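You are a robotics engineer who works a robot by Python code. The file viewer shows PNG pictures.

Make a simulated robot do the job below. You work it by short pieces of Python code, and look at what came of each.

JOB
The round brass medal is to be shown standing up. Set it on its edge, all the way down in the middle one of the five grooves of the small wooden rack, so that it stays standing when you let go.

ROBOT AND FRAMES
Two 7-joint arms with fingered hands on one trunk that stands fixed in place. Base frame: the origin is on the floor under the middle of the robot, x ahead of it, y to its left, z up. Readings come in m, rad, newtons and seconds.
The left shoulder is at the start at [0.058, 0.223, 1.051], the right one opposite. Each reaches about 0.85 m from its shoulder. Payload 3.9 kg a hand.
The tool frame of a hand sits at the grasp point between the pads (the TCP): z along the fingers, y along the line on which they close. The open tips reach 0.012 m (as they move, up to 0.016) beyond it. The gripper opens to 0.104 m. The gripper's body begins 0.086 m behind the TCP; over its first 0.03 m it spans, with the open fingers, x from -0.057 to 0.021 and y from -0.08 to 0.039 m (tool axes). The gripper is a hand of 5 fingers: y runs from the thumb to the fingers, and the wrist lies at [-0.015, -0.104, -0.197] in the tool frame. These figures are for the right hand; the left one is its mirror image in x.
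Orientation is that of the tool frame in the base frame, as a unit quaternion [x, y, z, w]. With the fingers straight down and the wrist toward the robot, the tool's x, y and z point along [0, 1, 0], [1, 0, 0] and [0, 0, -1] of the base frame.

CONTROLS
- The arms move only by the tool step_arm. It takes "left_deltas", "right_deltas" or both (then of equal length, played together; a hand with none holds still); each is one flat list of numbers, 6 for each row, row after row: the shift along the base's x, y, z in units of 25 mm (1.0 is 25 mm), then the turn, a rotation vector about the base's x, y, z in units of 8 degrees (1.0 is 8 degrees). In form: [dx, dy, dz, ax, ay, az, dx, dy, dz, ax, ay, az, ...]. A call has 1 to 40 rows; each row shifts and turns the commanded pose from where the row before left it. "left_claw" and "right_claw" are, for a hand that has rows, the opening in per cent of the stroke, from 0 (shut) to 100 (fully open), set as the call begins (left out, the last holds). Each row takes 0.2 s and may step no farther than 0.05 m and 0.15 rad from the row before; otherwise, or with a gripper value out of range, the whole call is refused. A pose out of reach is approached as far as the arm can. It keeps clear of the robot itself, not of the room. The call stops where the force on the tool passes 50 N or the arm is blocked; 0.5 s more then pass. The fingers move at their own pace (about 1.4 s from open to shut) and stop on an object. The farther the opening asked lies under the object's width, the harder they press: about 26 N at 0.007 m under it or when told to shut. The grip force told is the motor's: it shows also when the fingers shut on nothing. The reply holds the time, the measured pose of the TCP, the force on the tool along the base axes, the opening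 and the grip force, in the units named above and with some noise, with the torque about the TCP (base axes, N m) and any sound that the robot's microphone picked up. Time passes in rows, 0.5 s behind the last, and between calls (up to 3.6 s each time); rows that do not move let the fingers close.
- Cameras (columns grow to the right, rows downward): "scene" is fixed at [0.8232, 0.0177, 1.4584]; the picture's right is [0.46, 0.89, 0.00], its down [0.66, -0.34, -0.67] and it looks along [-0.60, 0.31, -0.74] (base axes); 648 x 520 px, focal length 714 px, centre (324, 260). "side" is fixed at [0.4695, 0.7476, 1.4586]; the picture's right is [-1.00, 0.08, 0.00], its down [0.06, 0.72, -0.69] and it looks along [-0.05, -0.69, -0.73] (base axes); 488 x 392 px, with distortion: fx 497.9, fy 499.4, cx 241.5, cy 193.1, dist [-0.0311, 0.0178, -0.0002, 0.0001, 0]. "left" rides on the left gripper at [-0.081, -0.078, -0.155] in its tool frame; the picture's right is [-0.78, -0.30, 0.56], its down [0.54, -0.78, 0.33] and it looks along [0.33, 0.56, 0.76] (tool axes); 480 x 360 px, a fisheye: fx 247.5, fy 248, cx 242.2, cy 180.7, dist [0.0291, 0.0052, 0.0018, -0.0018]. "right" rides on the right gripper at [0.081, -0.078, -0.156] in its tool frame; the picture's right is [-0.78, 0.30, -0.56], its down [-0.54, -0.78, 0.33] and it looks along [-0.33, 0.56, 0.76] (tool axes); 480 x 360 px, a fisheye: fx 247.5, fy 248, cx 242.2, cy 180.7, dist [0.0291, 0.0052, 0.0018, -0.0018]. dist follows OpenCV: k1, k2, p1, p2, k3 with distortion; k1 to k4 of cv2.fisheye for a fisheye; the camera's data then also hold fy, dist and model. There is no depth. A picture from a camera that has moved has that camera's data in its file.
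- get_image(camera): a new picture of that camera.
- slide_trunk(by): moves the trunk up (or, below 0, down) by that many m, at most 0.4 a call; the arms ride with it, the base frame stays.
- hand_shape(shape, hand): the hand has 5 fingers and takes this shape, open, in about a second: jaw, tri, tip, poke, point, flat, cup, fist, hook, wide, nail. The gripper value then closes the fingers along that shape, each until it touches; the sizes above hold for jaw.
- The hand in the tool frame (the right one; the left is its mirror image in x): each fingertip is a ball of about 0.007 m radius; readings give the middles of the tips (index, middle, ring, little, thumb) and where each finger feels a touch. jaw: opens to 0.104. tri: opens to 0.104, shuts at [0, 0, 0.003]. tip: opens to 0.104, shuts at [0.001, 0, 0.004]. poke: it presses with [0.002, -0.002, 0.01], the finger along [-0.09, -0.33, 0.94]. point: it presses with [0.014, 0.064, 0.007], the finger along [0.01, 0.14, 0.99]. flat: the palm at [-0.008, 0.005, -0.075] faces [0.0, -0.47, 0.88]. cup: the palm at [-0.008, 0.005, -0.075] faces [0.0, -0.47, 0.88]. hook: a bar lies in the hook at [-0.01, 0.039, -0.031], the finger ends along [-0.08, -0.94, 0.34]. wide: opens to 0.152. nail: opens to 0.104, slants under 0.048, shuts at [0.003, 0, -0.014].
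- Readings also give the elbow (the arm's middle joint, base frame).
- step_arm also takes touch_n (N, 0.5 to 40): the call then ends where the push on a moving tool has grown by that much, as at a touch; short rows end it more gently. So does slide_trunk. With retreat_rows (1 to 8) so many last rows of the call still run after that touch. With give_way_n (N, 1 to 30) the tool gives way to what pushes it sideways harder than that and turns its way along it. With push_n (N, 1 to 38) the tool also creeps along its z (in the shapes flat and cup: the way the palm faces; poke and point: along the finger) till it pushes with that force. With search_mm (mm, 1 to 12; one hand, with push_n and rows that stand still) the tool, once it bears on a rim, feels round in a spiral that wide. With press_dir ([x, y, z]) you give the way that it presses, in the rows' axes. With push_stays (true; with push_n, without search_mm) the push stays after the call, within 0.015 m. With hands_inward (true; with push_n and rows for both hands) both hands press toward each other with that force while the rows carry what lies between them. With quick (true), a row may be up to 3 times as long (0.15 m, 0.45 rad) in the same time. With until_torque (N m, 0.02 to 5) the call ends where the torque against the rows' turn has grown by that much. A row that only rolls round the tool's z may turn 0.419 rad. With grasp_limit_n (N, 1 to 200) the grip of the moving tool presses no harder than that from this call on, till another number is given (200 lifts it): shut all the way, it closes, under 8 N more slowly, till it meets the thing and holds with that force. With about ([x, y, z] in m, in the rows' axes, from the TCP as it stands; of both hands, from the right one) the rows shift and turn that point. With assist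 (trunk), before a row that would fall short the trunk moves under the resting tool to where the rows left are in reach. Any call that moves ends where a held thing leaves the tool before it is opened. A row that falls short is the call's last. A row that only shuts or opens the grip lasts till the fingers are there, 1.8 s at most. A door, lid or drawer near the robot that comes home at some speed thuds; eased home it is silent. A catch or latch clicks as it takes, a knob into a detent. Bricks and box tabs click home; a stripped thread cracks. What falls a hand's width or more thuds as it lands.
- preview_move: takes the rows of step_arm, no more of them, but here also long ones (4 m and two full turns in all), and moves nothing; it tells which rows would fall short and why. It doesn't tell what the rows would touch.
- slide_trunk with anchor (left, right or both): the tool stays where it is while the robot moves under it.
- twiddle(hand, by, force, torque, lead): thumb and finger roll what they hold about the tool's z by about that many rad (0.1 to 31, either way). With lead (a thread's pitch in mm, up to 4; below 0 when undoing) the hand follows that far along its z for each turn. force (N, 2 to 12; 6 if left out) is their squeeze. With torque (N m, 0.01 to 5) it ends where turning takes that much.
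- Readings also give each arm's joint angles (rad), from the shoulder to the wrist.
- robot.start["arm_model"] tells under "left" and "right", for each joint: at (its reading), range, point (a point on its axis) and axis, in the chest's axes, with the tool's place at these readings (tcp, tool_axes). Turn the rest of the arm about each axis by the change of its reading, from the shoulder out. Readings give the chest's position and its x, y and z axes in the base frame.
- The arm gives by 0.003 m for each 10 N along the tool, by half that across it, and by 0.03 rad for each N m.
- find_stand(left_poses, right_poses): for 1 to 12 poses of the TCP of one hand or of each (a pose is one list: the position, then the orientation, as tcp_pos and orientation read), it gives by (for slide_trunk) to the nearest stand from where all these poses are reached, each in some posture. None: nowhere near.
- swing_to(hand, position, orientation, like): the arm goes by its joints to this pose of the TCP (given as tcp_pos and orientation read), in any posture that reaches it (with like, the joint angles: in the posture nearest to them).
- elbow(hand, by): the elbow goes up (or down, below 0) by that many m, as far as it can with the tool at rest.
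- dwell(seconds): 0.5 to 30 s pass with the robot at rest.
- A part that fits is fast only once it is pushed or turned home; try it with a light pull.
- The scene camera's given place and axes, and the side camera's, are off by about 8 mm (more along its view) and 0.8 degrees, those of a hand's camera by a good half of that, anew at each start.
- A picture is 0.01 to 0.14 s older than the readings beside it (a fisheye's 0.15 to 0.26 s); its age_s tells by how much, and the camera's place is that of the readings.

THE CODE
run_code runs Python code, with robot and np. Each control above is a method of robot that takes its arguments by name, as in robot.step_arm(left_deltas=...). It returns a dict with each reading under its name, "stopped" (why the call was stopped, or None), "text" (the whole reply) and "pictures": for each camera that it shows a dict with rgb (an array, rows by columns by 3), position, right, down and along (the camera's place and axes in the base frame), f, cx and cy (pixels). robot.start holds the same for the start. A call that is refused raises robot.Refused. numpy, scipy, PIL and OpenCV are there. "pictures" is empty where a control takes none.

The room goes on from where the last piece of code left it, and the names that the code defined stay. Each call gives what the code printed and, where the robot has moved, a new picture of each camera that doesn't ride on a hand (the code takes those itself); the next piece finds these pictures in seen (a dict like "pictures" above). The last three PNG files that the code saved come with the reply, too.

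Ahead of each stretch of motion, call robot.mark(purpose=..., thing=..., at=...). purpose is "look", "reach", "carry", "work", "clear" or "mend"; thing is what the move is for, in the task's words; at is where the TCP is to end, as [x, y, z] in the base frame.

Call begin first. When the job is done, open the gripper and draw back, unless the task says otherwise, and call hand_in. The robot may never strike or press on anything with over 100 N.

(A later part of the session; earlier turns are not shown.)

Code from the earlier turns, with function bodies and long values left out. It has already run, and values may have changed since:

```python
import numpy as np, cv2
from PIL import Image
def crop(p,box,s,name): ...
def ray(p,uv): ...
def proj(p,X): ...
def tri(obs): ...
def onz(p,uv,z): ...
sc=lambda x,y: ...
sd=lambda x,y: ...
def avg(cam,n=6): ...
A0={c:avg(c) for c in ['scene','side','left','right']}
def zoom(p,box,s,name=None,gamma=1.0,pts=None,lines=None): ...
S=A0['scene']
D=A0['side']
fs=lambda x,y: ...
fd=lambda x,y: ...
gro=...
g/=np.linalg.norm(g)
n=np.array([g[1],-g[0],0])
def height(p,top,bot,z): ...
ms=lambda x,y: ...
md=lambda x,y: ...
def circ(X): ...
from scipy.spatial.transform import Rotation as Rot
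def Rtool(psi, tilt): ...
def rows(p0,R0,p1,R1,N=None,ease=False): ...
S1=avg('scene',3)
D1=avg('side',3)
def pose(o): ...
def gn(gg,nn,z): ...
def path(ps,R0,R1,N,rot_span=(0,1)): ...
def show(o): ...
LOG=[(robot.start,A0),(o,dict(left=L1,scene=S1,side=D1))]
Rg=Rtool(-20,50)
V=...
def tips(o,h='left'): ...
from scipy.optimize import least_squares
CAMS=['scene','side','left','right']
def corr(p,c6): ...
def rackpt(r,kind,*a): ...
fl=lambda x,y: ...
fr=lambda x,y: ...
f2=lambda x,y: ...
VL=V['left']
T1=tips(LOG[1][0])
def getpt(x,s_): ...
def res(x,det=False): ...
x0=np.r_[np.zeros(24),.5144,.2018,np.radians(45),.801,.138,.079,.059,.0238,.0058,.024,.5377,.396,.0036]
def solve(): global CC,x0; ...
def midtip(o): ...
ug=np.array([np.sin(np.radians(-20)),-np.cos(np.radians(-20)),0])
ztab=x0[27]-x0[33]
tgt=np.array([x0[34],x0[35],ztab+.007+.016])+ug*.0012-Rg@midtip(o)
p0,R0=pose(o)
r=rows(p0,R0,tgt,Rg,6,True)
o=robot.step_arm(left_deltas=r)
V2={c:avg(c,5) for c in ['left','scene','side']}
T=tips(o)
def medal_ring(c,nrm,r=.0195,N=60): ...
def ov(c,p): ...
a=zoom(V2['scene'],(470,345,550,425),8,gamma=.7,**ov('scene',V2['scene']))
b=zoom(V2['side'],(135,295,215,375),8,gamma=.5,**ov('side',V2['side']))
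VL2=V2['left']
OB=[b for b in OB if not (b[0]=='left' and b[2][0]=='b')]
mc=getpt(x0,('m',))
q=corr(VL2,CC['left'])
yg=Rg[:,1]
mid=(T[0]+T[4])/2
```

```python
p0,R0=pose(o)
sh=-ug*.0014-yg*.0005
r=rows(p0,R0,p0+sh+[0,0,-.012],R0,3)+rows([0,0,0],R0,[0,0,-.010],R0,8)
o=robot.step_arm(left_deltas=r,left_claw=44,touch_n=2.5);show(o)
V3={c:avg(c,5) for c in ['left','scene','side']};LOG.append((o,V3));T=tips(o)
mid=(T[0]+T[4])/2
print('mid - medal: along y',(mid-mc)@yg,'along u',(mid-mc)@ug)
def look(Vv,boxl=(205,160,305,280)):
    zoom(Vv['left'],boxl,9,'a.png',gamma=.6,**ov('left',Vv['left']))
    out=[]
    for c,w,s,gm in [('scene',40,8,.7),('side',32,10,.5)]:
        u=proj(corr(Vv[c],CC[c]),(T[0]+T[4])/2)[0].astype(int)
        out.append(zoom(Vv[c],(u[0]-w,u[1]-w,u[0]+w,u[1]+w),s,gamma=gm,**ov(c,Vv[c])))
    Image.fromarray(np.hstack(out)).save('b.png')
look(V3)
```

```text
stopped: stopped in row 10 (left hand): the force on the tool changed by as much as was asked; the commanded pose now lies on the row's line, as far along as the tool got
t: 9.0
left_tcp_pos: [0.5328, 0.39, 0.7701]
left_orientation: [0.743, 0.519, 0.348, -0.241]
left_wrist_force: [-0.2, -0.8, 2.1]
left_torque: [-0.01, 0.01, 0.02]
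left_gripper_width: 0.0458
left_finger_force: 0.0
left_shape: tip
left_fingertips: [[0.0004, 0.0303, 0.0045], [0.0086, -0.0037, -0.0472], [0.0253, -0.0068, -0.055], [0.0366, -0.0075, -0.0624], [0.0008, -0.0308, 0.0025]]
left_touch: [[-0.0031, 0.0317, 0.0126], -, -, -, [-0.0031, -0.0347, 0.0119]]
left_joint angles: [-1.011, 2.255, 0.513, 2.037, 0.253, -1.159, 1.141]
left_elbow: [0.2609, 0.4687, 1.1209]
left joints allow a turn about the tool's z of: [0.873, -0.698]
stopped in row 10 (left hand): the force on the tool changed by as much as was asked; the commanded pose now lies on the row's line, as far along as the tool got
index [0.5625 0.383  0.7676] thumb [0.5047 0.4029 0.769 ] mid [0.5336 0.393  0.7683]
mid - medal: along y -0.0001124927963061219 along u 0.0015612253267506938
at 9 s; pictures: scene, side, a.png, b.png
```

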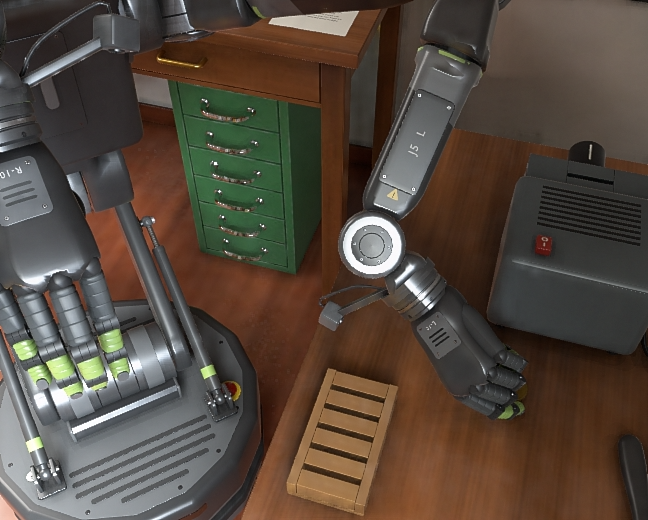

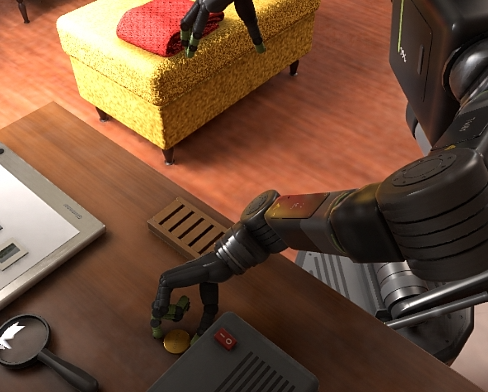

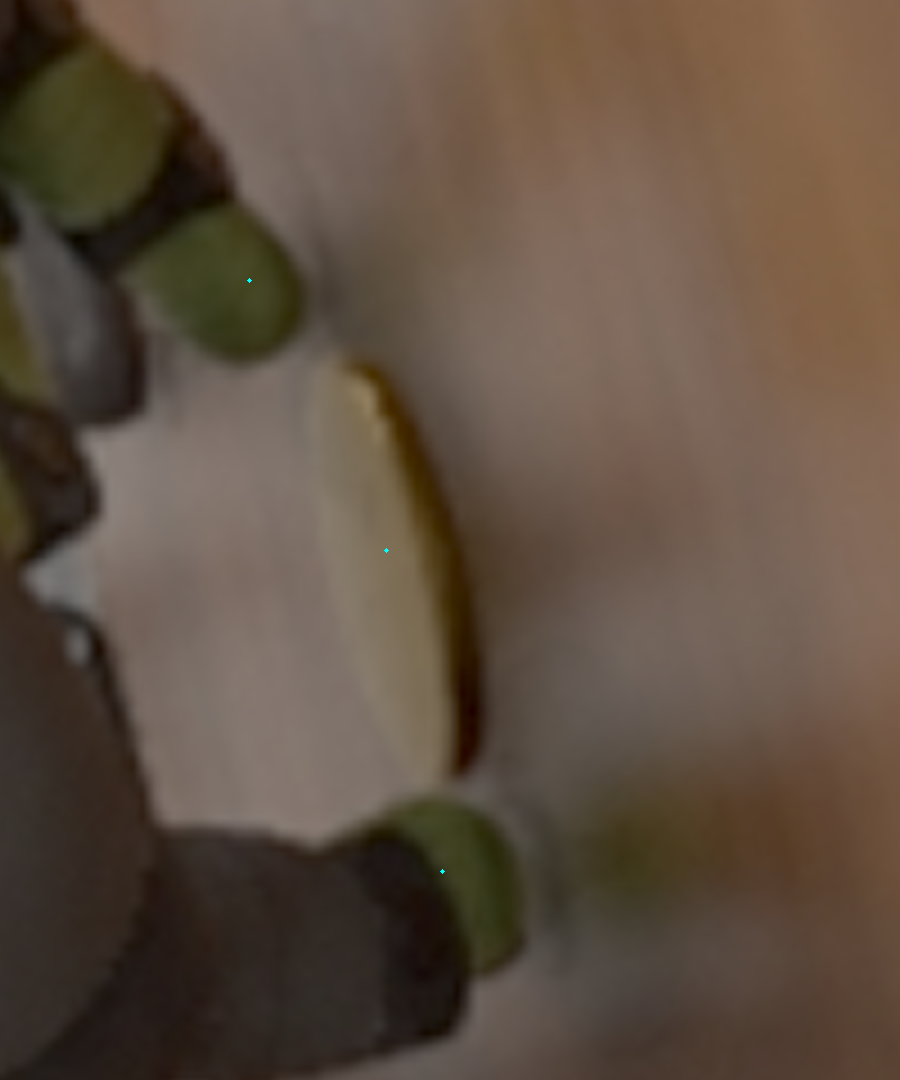

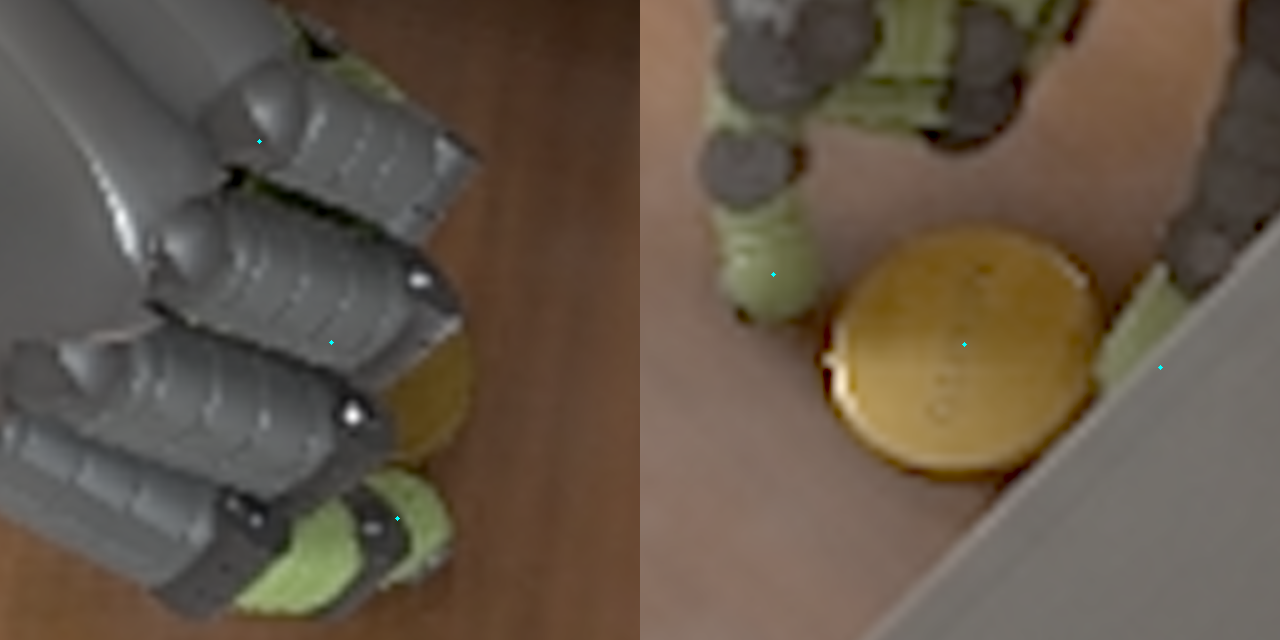

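```python
p0,R0=pose(o);T=tips(o);mid=(T[0]+T[4])/2
Rg2=Rtool(-20,57)
p1=mid+[0,0,-.0006]-Rg2@midtip(o)
r=rows(p0,R0,p1,Rg2,4)
pv=robot.preview_move(left_deltas=r);print(pv['text'])
print('cam',p1+Rg2@[-.081,-.078,-.155])
if 'every row is in reach' in pv['text']:
    o=robot.step_arm(left_deltas=r+[0]*12,push_n=3,press_dir=[0,0,-1]);show(o)
    o=robot.step_arm(left_deltas=[0]*36,left_claw=0,grasp_limit_n=6,push_n=3,press_dir=[0,0,-1]);show(o)
    V4={c:avg(c,4) for c in ['left','scene','side']};LOG.append((o,V4));T=tips(o);look(V4)
```

```text
every row is in reach
left fingertips at the last pose, as now bent (base frame): [[0.562, 0.385, 0.767], [0.518, 0.36, 0.802], [0.515, 0.363, 0.82], [0.515, 0.364, 0.833], [0.505, 0.405, 0.769]]
cam [0.3999 0.2529 0.7856]
stopped: None
t: 10.6
left_tcp_pos: [0.5315, 0.3908, 0.7697]
left_orientation: [0.719, 0.505, 0.388, -0.277]
left_wrist_force: [-0.6, -0.5, 3.0]
left_mean force: [0.17, -0.13, 2.29]
left_torque: [0.05, 0.1, 0.03]
left_gripper_width: 0.0453
left_finger_force: 0.1
left_shape: tip
left_fingertips: [[0.0004, 0.0303, 0.0045], [0.0086, -0.0037, -0.0472], [0.0253, -0.0068, -0.055], [0.0366, -0.0075, -0.0624], [-0.0004, -0.0299, 0.0032]]
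left_touch: [-, -, -, -, [-0.0038, -0.0344, 0.0123]]
left_joint angles: [-1.068, 2.325, 0.51, 2.032, 0.215, -1.297, 1.155]
left_elbow: [0.2794, 0.4568, 1.1129]
left joints allow a turn about the tool's z of: [1.92, -0.524]
index [0.5614 0.3844 0.7674] thumb [0.5042 0.4032 0.7678] mid [0.5328 0.3938 0.7676]
stopped: None
t: 12.9
left_tcp_pos: [0.5324, 0.392, 0.7708]
left_orientation: [0.719, 0.504, 0.39, -0.277]
left_wrist_force: [-0.4, -0.2, 4.8]
left_mean force: [0.62, 0.01, 4.25]
left_torque: [0.01, -0.02, 0.03]
left_gripper_width: 0.0246
left_finger_force: 6.3
left_shape: tip
left_fingertips: [[-0.0002, 0.0158, 0.0024], [0.0078, -0.0032, -0.0589], [0.0247, -0.0053, -0.0653], [0.0376, -0.0064, -0.0699], [0.001, -0.0195, 0.0023]]
left_touch: [[-0.0041, 0.0158, 0.0059], -, -, -, [-0.004, -0.0203, 0.0097]]
left_joint angles: [-1.065, 2.323, 0.51, 2.032, 0.211, -1.297, 1.155]
left_elbow: [0.2798, 0.4584, 1.1153]
left joints allow a turn about the tool's z of: [1.92, -0.524]
index [0.5479 0.3885 0.7692] thumb [0.5149 0.4009 0.7705] mid [0.5314 0.3947 0.7699]
at 13 s; pictures: scene, side, a.png, b.png
```

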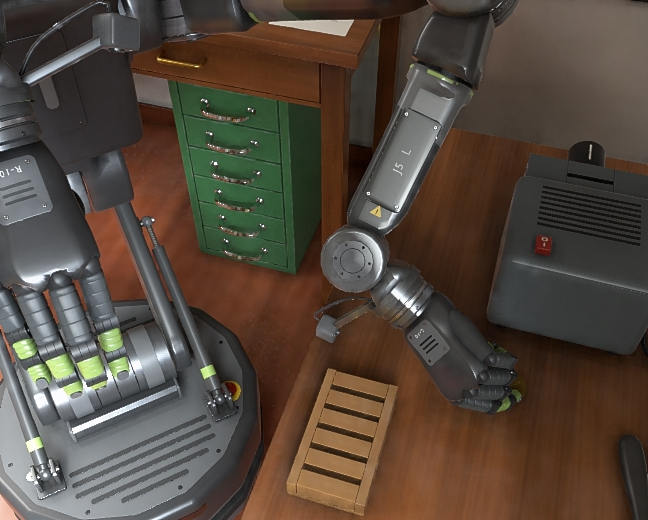

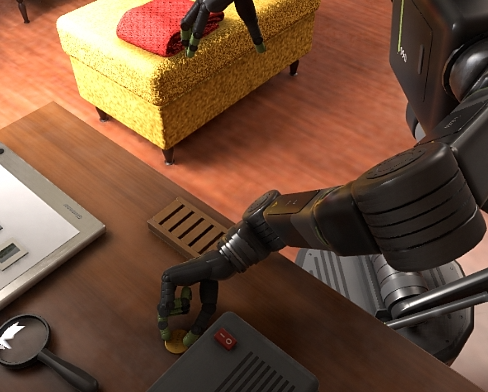

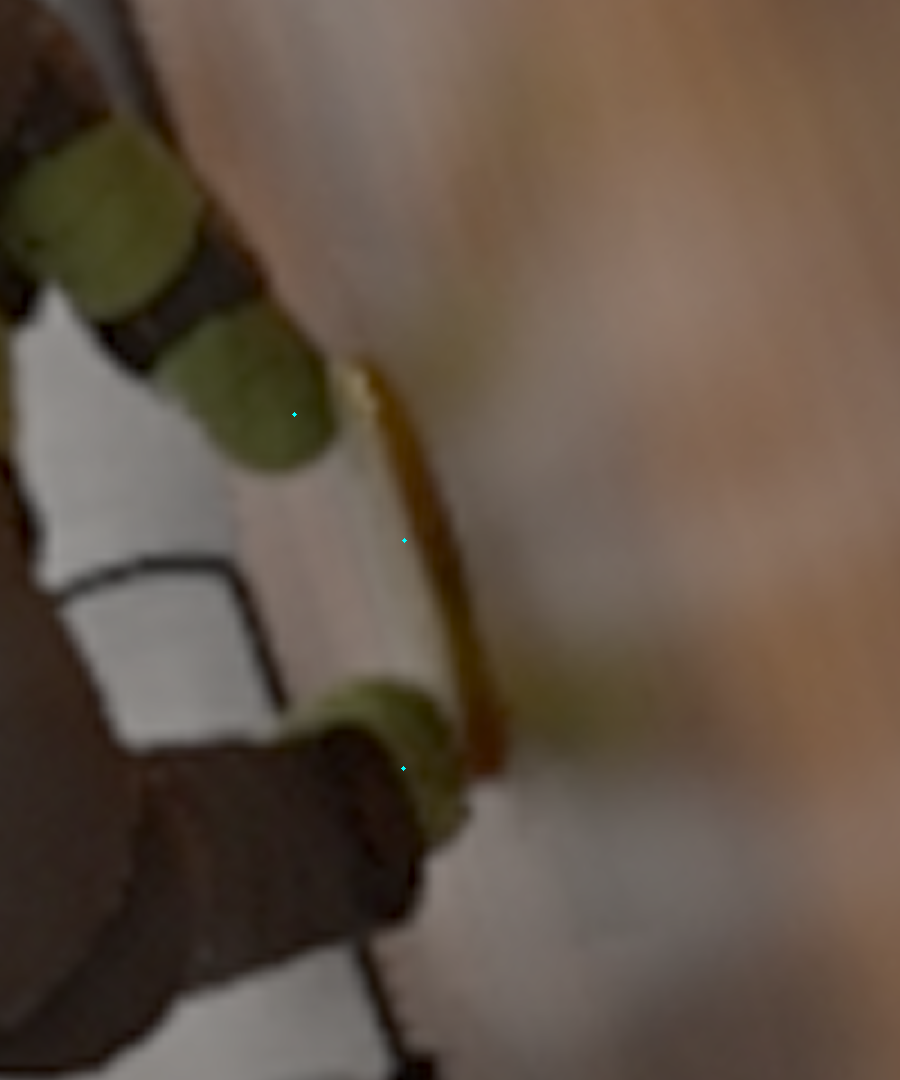

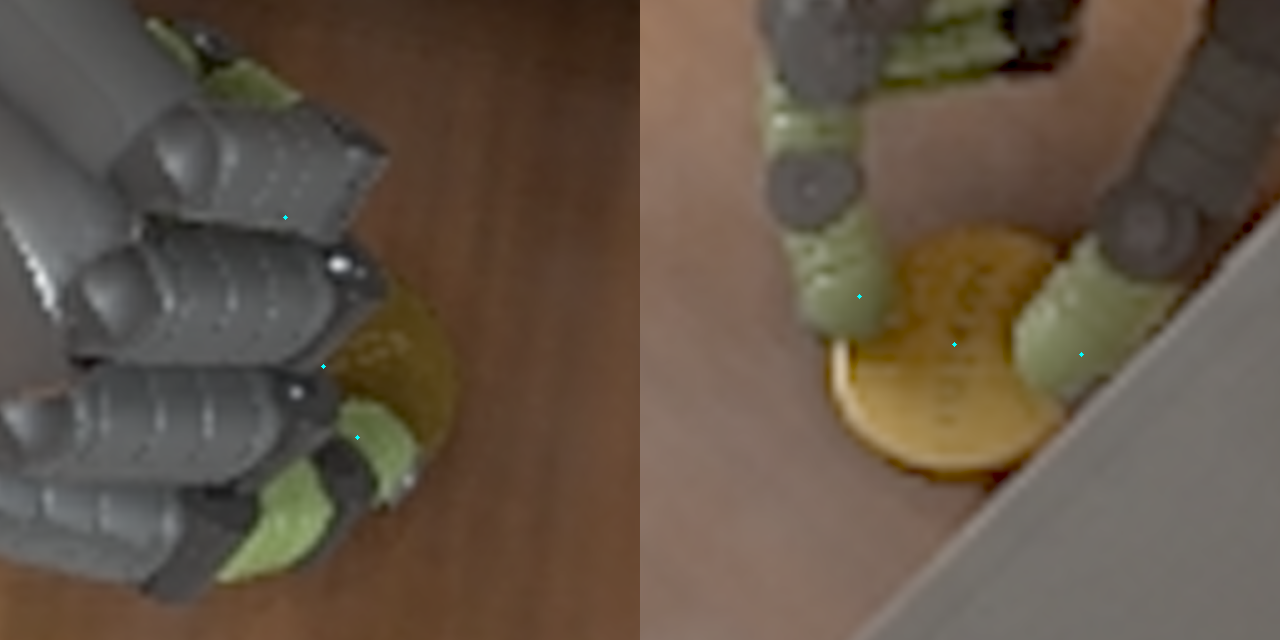

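```python
p0,R0=pose(o)
robot.mark(purpose="mend",thing="round brass medal",at=[.533,.392,.785])
Rg3=Rtool(-20,50)
r=rows(p0,R0,p0+[0,0,.018],Rg3,4,True)
o=robot.step_arm(left_deltas=r,left_claw=60);show(o)
o=robot.hand_shape(shape='nail',hand='left');show(o)
V5={c:avg(c,4) for c in ['left','scene','side']};LOG.append((o,V5));T=tips(o);look(V5,(200,140,320,320))
```

```text
stopped: None
t: 14.2
left_tcp_pos: [0.5303, 0.3906, 0.7863]
left_orientation: [0.743, 0.521, 0.345, -0.241]
left_wrist_force: [0.1, -0.3, 0.1]
left_torque: [-0.03, 0.01, -0.01]
left_gripper_width: 0.0664
left_finger_force: 0.0
left_shape: tip
left_fingertips: [[0.0001, 0.0375, 0.0042], [0.0081, -0.0037, -0.0467], [0.0247, -0.0072, -0.0557], [0.0366, -0.0074, -0.062], [0.0002, -0.0392, 0.0037]]
left_joint angles: [-0.956, 2.234, 0.513, 2.065, 0.293, -1.157, 1.103]
left_elbow: [0.2525, 0.4781, 1.1262]
left joints allow a turn about the tool's z of: [0.873, -0.873]
index [0.5667 0.3809 0.7837] thumb [0.4945 0.4068 0.784 ] mid [0.5306 0.3938 0.7839]
stopped: None
t: 15.1
left_tcp_pos: [0.5329, 0.3905, 0.7881]
left_orientation: [0.742, 0.521, 0.346, -0.241]
left_wrist_force: [0.5, 0.5, 0.2]
left_torque: [-0.02, 0.0, -0.03]
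left_gripper_width: 0.0968
left_finger_force: 0.0
left_shape: nail
left_fingertips: [[0.0001, 0.0583, 0.0021], [0.0081, -0.0037, -0.0467], [0.0246, -0.0069, -0.0551], [0.0366, -0.0074, -0.062], [0.0, -0.0598, 0.001]]
left_joint angles: [-0.956, 2.236, 0.513, 2.063, 0.295, -1.159, 1.101]
left_elbow: [0.2548, 0.4723, 1.1303]
index [0.5883 0.3722 0.787 ] thumb [0.4769 0.4116 0.7873] mid [0.5326 0.3919 0.7871]
at 19 s; pictures: scene, side, a.png, b.png
```

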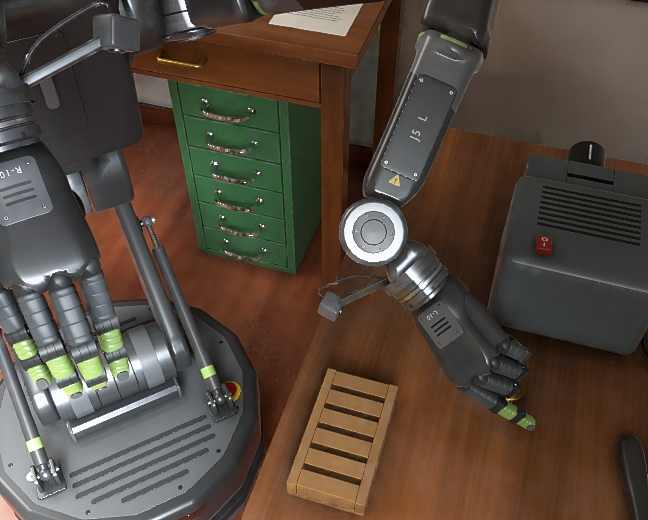

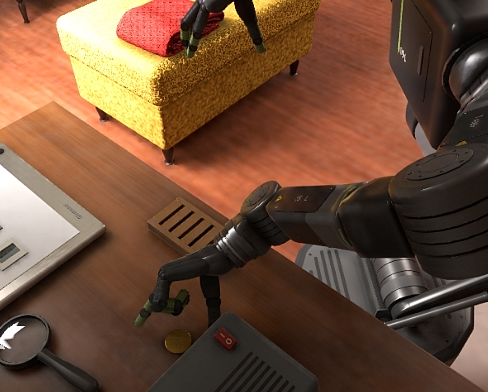

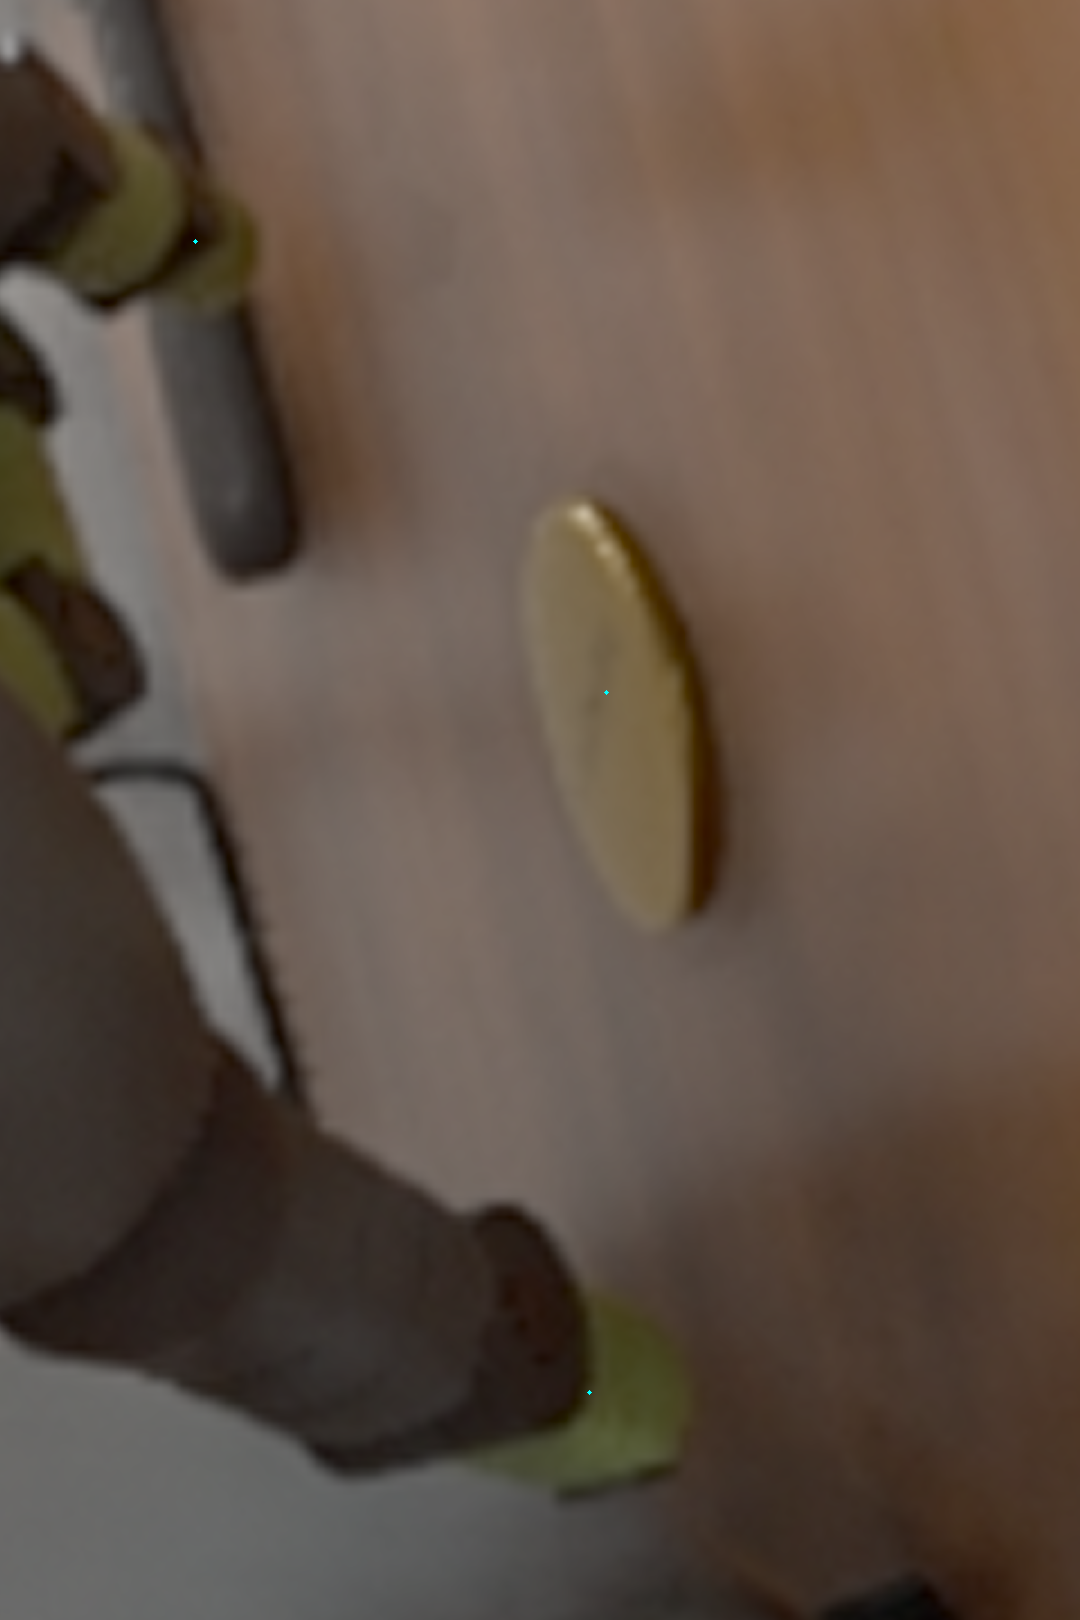

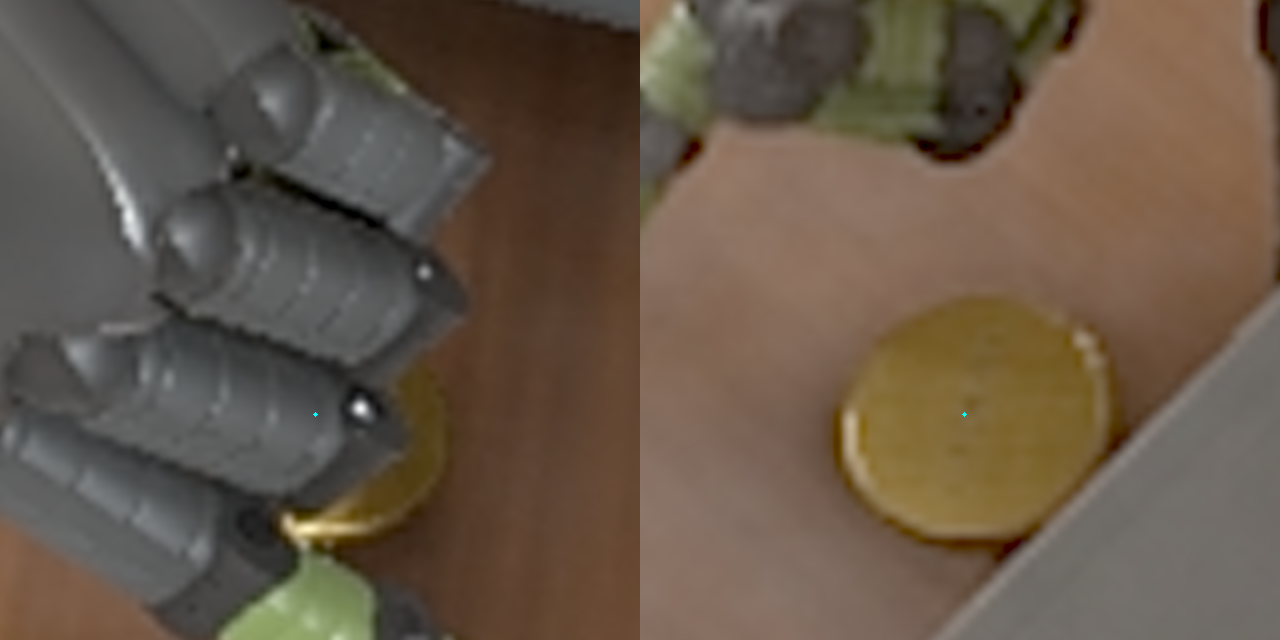

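```python
robot.mark(purpose="reach",thing="round brass medal",at=[.537,.40,.76])
o=robot.step_arm(left_deltas=[0]*6,left_claw=45);show(o)
V6={c:avg(c,6) for c in ['left','scene','side']};LOG.append((o,V6));T=tips(o);look(V6,(195,165,305,295))
```

```text
stopped: None
t: 21.9
left_tcp_pos: [0.5329, 0.3905, 0.788]
left_orientation: [0.742, 0.521, 0.346, -0.241]
left_wrist_force: [-0.6, -0.5, 0.1]
left_mean force: [0.14, 0.02, 0.05]
left_torque: [0.01, 0.0, 0.0]
left_gripper_width: 0.0463
left_finger_force: 0.0
left_shape: nail
left_fingertips: [[-0.0007, 0.0285, -0.0138], [0.0092, -0.0038, -0.0471], [0.0246, -0.0069, -0.0551], [0.0364, -0.0076, -0.062], [-0.001, -0.0306, -0.0133]]
left_joint angles: [-0.956, 2.236, 0.513, 2.063, 0.295, -1.159, 1.103]
left_elbow: [0.2548, 0.4723, 1.1303]
left joints allow a turn about the tool's z of: [0.873, -0.873]
index [0.5559 0.3704 0.7964] thumb [0.5004 0.3908 0.7957] mid [0.5282 0.3806 0.7961]
at 22 s; pictures: scene, side, a.png, b.png
```

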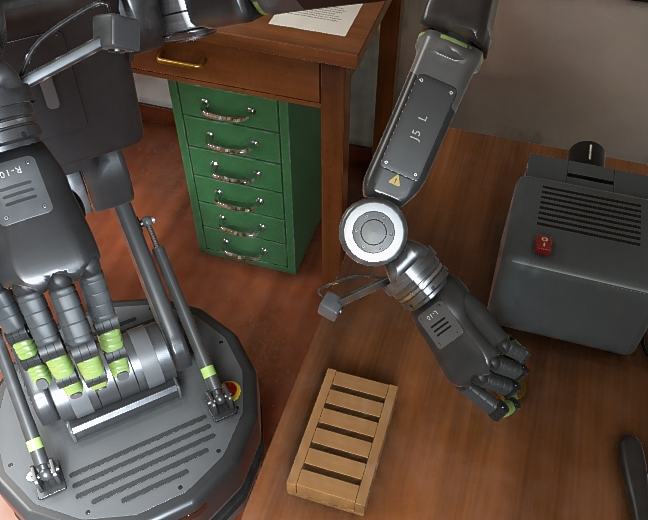

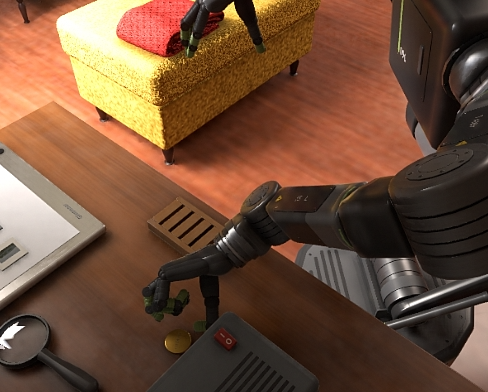

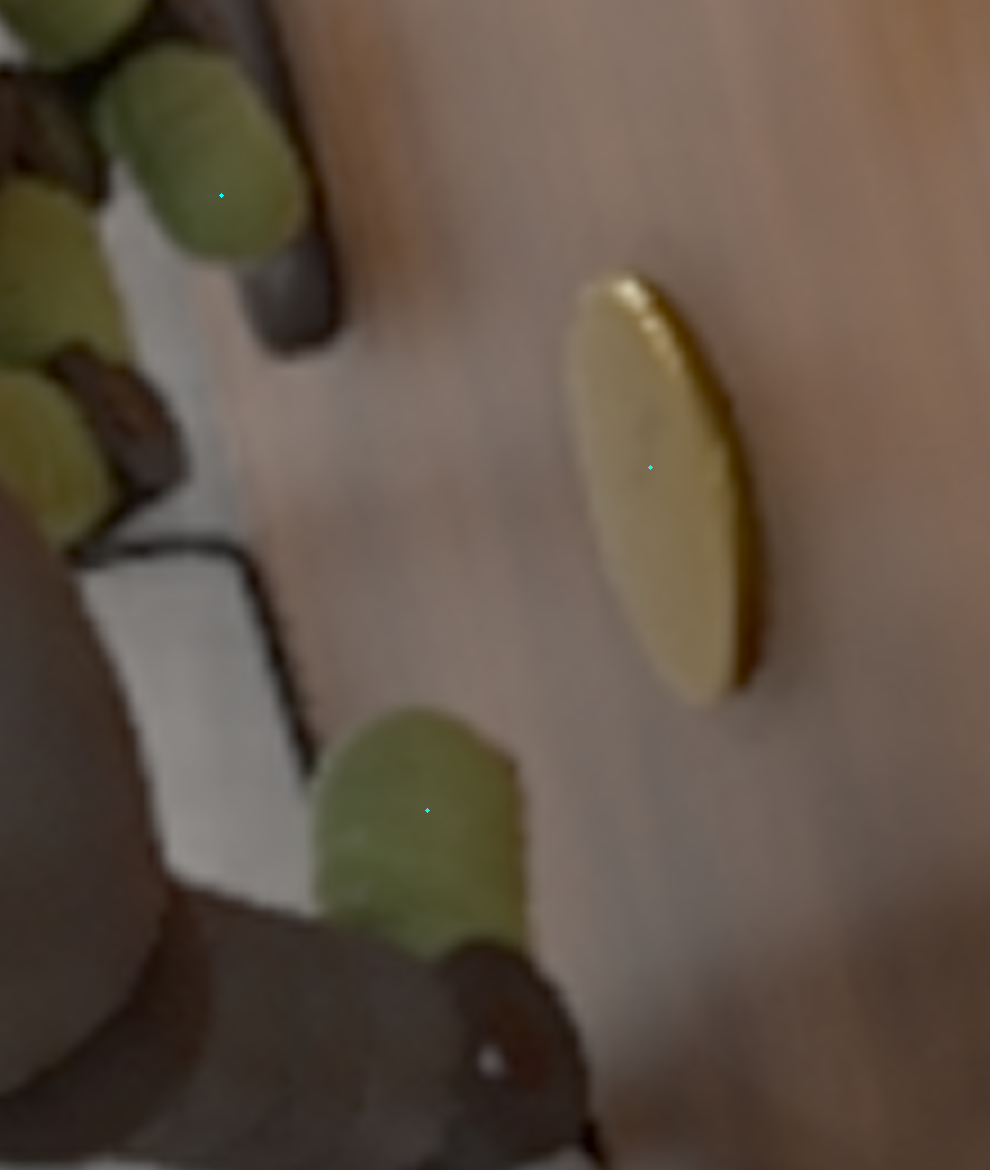

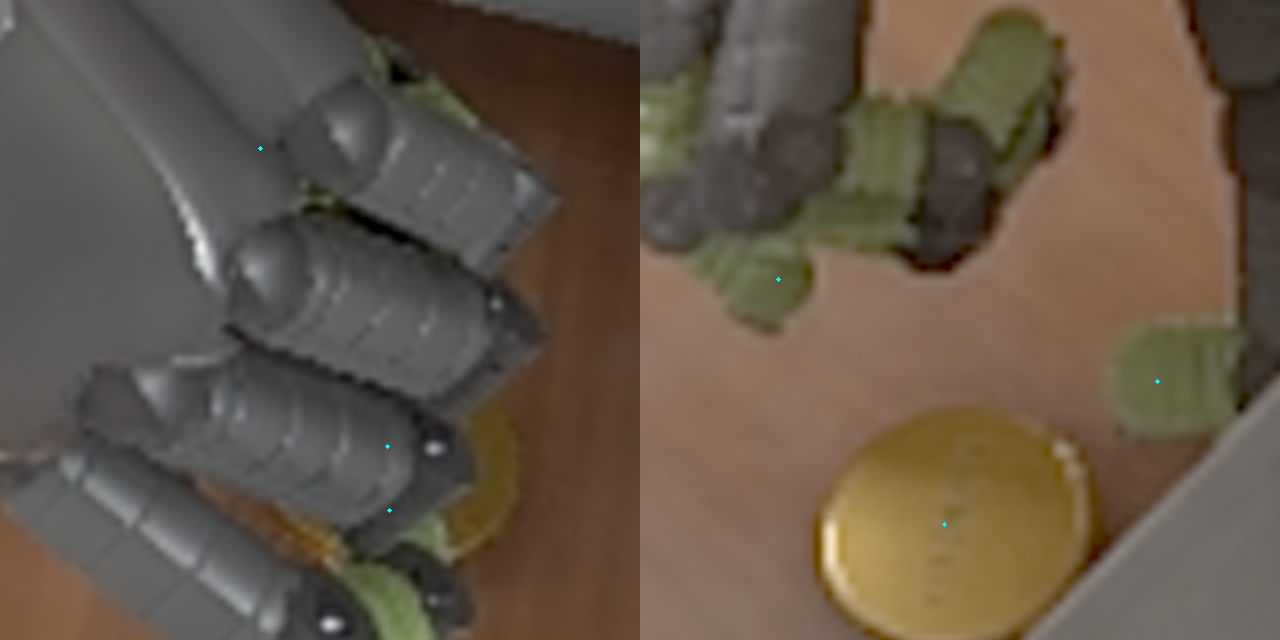

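```python
def pose(o,h='left'): return np.array(o[h+'_tcp_pos'],float),Rot.from_quat(o[h+'_orientation']).as_matrix()
mo=[(corr(V6['left'],CC['left']),(195+657/9,165+490/9)),(corr(V6['side'],CC['side']),None)]
print('medal by left cam',onz(mo[0][0],mo[0][1],.7637),'old',mc)
pR,RR=pose(o,'right');pL,RL=pose(o)
def Rright_from_left(RL,beta):
    y=-RL[:,2];b=np.radians(beta);z=np.cos(b)*RL[:,0]+np.sin(b)*RL[:,1];return np.stack([np.cross(y,z),y,z],1)
def Rfinal(th):
    t=np.radians(th);y=-n;z=np.sin(t)*g-np.cos(t)*np.array([0,0,1.]);return np.stack([np.cross(y,z),y,z],1)
Hp=np.array([.48,.31,.85]);rk=np.array([x0[24],x0[25],x0[27]])
for psiL,tl,be,th in [(0,-40,15,30),(10,-40,15,25),(15,-45,20,25),(0,-40,15,20)]:
    RLh=Rtool(psiL,tl);RRh=Rright_from_left(RLh,be);RF=Rfinal(th)
    pk=np.array([.533,.394,.764]);Rv=Rtool(0,0)
    lr=rows(pL,RL,pk,Rv,1)+rows(pk,Rv,Hp,RLh,1)+[0]*12+rows(Hp,RLh,Hp+[-.05,.08,.1],RLh,1)+[0]*12
    pre=Hp-.06*RRh[:,2]
    rr=[0]*12+rows(pR,RR,pre,RRh,1)+rows(pre,RRh,Hp-.015*RRh[:,2],RRh,1)+[0]*6+rows(Hp-.015*RRh[:,2],RRh,rk+[0,0,.05],RF,1)+rows(rk+[0,0,.05],RF,rk+[0,0,.014],RF,1)
    pv=robot.preview_move(left_deltas=lr,right_deltas=rr);print(psiL,tl,be,th,pv['text'].split('\n')[:2])
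```

```text
medal by left cam [0.5323 0.3955 0.7637] old [0.5343 0.3944 0.7636]
0 -40 15 30 ['every row is in reach', 'left fingertips at the last pose, as now bent (base frame): [[0.46, 0.399, 0.96], [0.426, 0.428, 0.979], [0.423, 0.445, 0.975], [0.422, 0.459, 0.973], [0.399, 0.399, 0.96]]']
10 -40 15 25 ['every row is in reach', 'left fingertips at the last pose, as now bent (base frame): [[0.458, 0.404, 0.96], [0.42, 0.427, 0.979], [0.414, 0.443, 0.975], [0.41, 0.457, 0.973], [0.398, 0.394, 0.96]]']
15 -45 20 25 ['every row is in reach', 'left fingertips at the last pose, as now bent (base frame): [[0.457, 0.408, 0.959], [0.416, 0.428, 0.976], [0.409, 0.444, 0.97], [0.404, 0.457, 0.967], [0.398, 0.392, 0.959]]']
0 -40 15 20 ['every row is in reach', 'left fingertips at the last pose, as now bent (base frame): [[0.46, 0.399, 0.96], [0.426, 0.428, 0.979], [0.423, 0.445, 0.975], [0.422, 0.459, 0.973], [0.399, 0.399, 0.96]]']
at 22 s; pictures: scene, side
```

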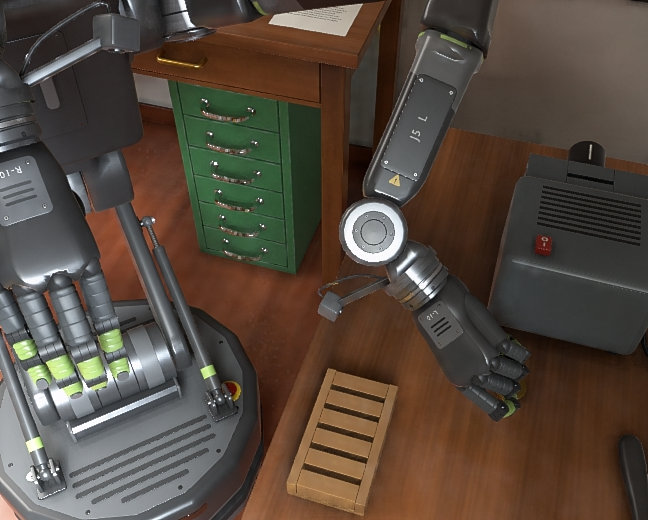

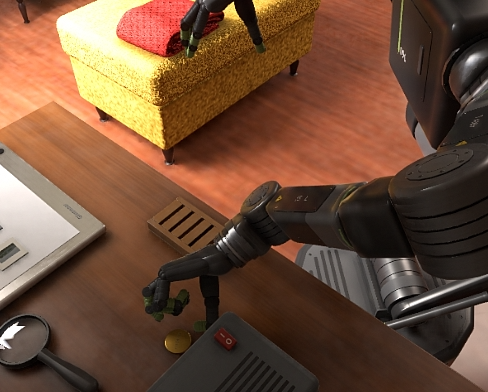

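```python
Rv=Rtool(5,0);mc=np.array([.5325,.3952,.7637])
p0,R0=pose(o)
tgt=np.array([mc[0],mc[1],.7795])-Rv@midtip(o)
robot.mark(purpose="reach",thing="round brass medal",at=[float(tgt[0]),float(tgt[1]),.756])
r=rows(p0,R0,tgt,Rv,11,True)
o=robot.step_arm(left_deltas=r+[0]*6);show(o);print('tgt',tgt)
V7={c:avg(c,5) for c in ['left','scene','side']};LOG.append((o,V7));T=tips(o);look(V7,(190,160,300,285))
```

```text
stopped: None
t: 24.5
left_tcp_pos: [0.5365, 0.3928, 0.769]
left_orientation: [0.671, 0.741, 0.007, -0.011]
left_wrist_force: [3.5, -9.7, 4.1]
left_torque: [1.26, 0.66, 0.64]
left_gripper_width: 0.0468
left_finger_force: 0.1
left_shape: nail
left_fingertips: [[-0.0007, 0.0285, -0.0138], [0.0092, -0.0038, -0.0471], [0.0246, -0.0069, -0.0551], [0.0366, -0.0083, -0.0623], [-0.001, -0.0306, -0.0133]]
left_joint angles: [-0.878, 2.018, 0.593, 1.813, 1.002, -0.641, 1.115]
left_elbow: [0.1978, 0.5133, 1.1156]
left joints allow a turn about the tool's z of: [0.175, -2.094]
index [0.565  0.3946 0.7827] thumb [0.5062 0.3884 0.7824] mid [0.5356 0.3915 0.7825]
tgt [0.5335 0.3961 0.766 ]
at 24 s; pictures: scene, side, a.png, b.png
```

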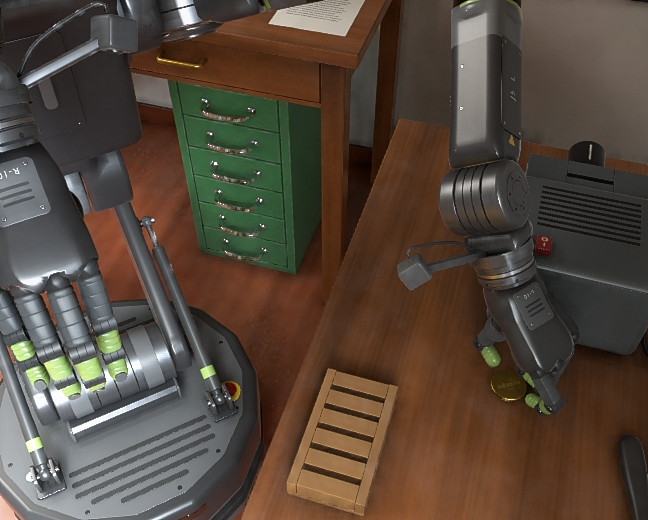

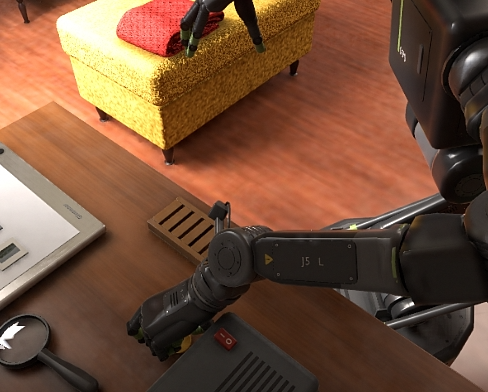

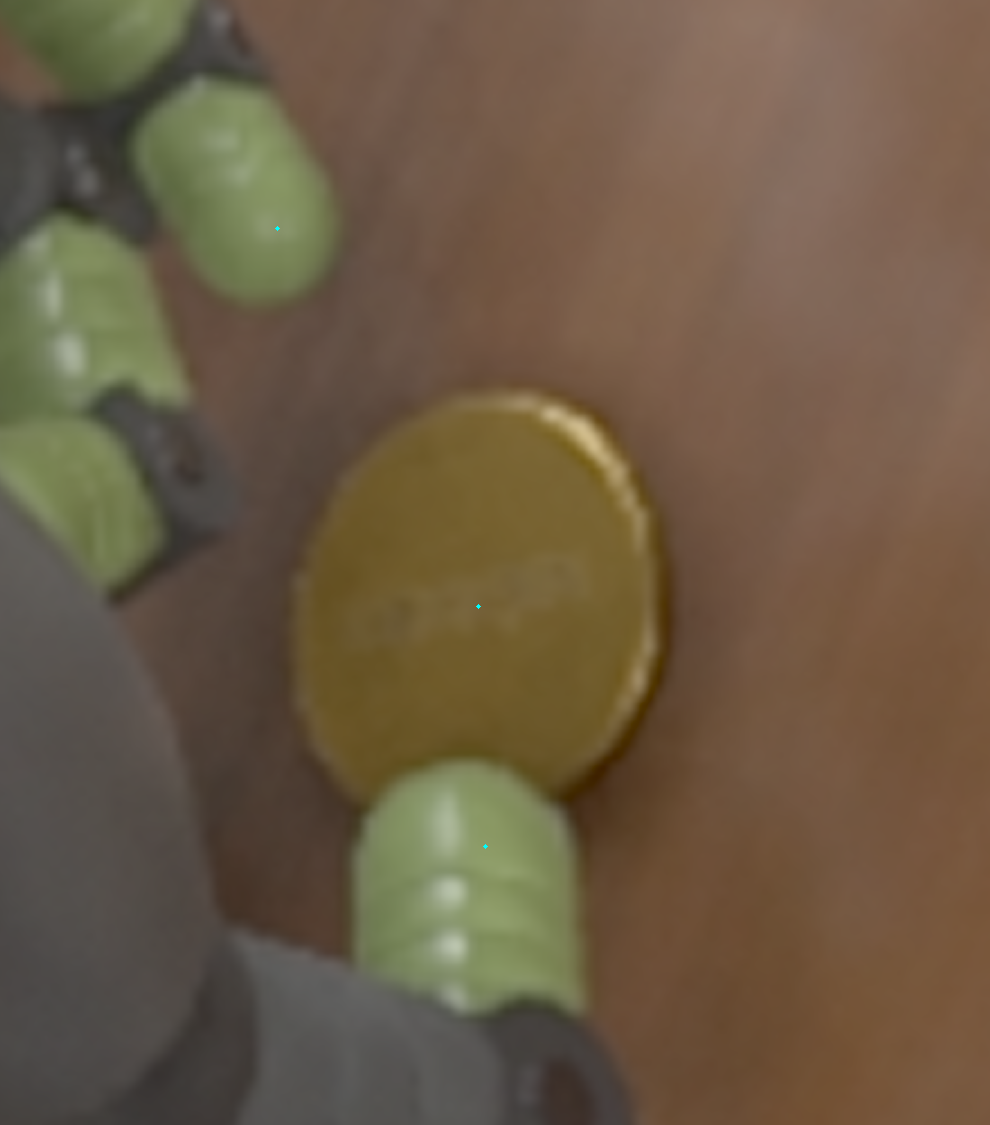

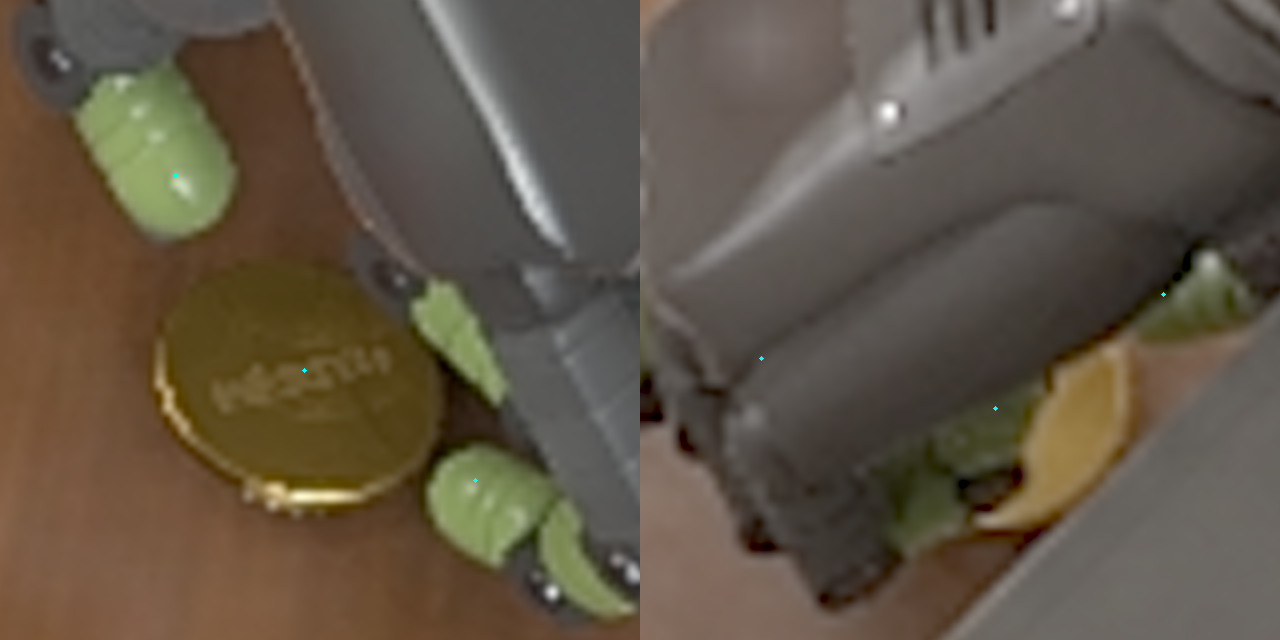

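```python
robot.mark(purpose="mend",thing="round brass medal",at=[.5335,.396,.767])
Rv=Rtool(40,0)
p0,R0=pose(o)
tgt=np.array([mc[0],mc[1],.7805])-Rv@midtip(o)
# the commanded pose lies where the last call aimed, not where the contact held the hand
pc,Rc=np.array([.5335,.3961,.766]),Rtool(5,0)
r=rows(p0,R0,tgt,Rv,8,True)
pv=robot.preview_move(left_deltas=r);print(pv['text'])
o=robot.step_arm(left_deltas=r+[0]*12);show(o);print('tgt',tgt,'rot err',np.degrees(Rot.from_matrix(pose(o)[1]@Rv.T).as_rotvec()))
V8={c:avg(c,5) for c in ['left','scene','side']};LOG.append((o,V8));T=tips(o);look(V8,(190,160,300,285))
def shift(a,b,box):
    x0_,y0_,x1,y1=box;f=lambda p:cv2.cvtColor(p['f32'][y0_:y1,x0_:x1],cv2.COLOR_RGB2GRAY)
    W=np.eye(2,3,dtype=np.float32);cv2.findTransformECC(f(a),f(b),W,cv2.MOTION_TRANSLATION);return W[:,2]
print('projector shift px',shift(S,V8['scene'],(570,135,645,255)),'rack',shift(S,V8['scene'],(285,365,400,518)))
```

```text
every row is in reach
left fingertips at the last pose, as now bent (base frame): [[0.554, 0.419, 0.777], [0.52, 0.406, 0.809], [0.508, 0.416, 0.817], [0.5, 0.424, 0.824], [0.506, 0.38, 0.776]]
stopped: None
t: 26.5
left_tcp_pos: [0.5297, 0.4002, 0.7644]
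left_orientation: [0.429, 0.903, -0.004, 0.011]
left_wrist_force: [0.3, 0.3, -0.2]
left_mean force: [0.0, 0.01, 0.3]
left_torque: [-0.01, 0.0, -0.01]
left_gripper_width: 0.0468
left_finger_force: 0.0
left_shape: nail
left_fingertips: [[-0.0007, 0.0285, -0.0138], [0.0092, -0.0038, -0.0471], [0.0246, -0.0069, -0.0551], [0.0366, -0.0083, -0.0623], [-0.001, -0.0306, -0.0133]]
left_joint angles: [-0.929, 2.14, 0.595, 1.855, 0.894, -0.976, 1.847]
left_elbow: [0.2287, 0.4914, 1.1303]
left joints allow a turn about the tool's z of: [0.873, -1.571]
index [0.552  0.4179 0.7783] thumb [0.5064 0.3803 0.7777] mid [0.5292 0.3991 0.778 ]
tgt [0.5328 0.3965 0.767 ] rot err [-0.9484 -0.9489 -0.8232]
projector shift px [-0.023   0.0813] rack [0.0057 0.011 ]
at 27 s; pictures: scene, side, a.png, b.png
```

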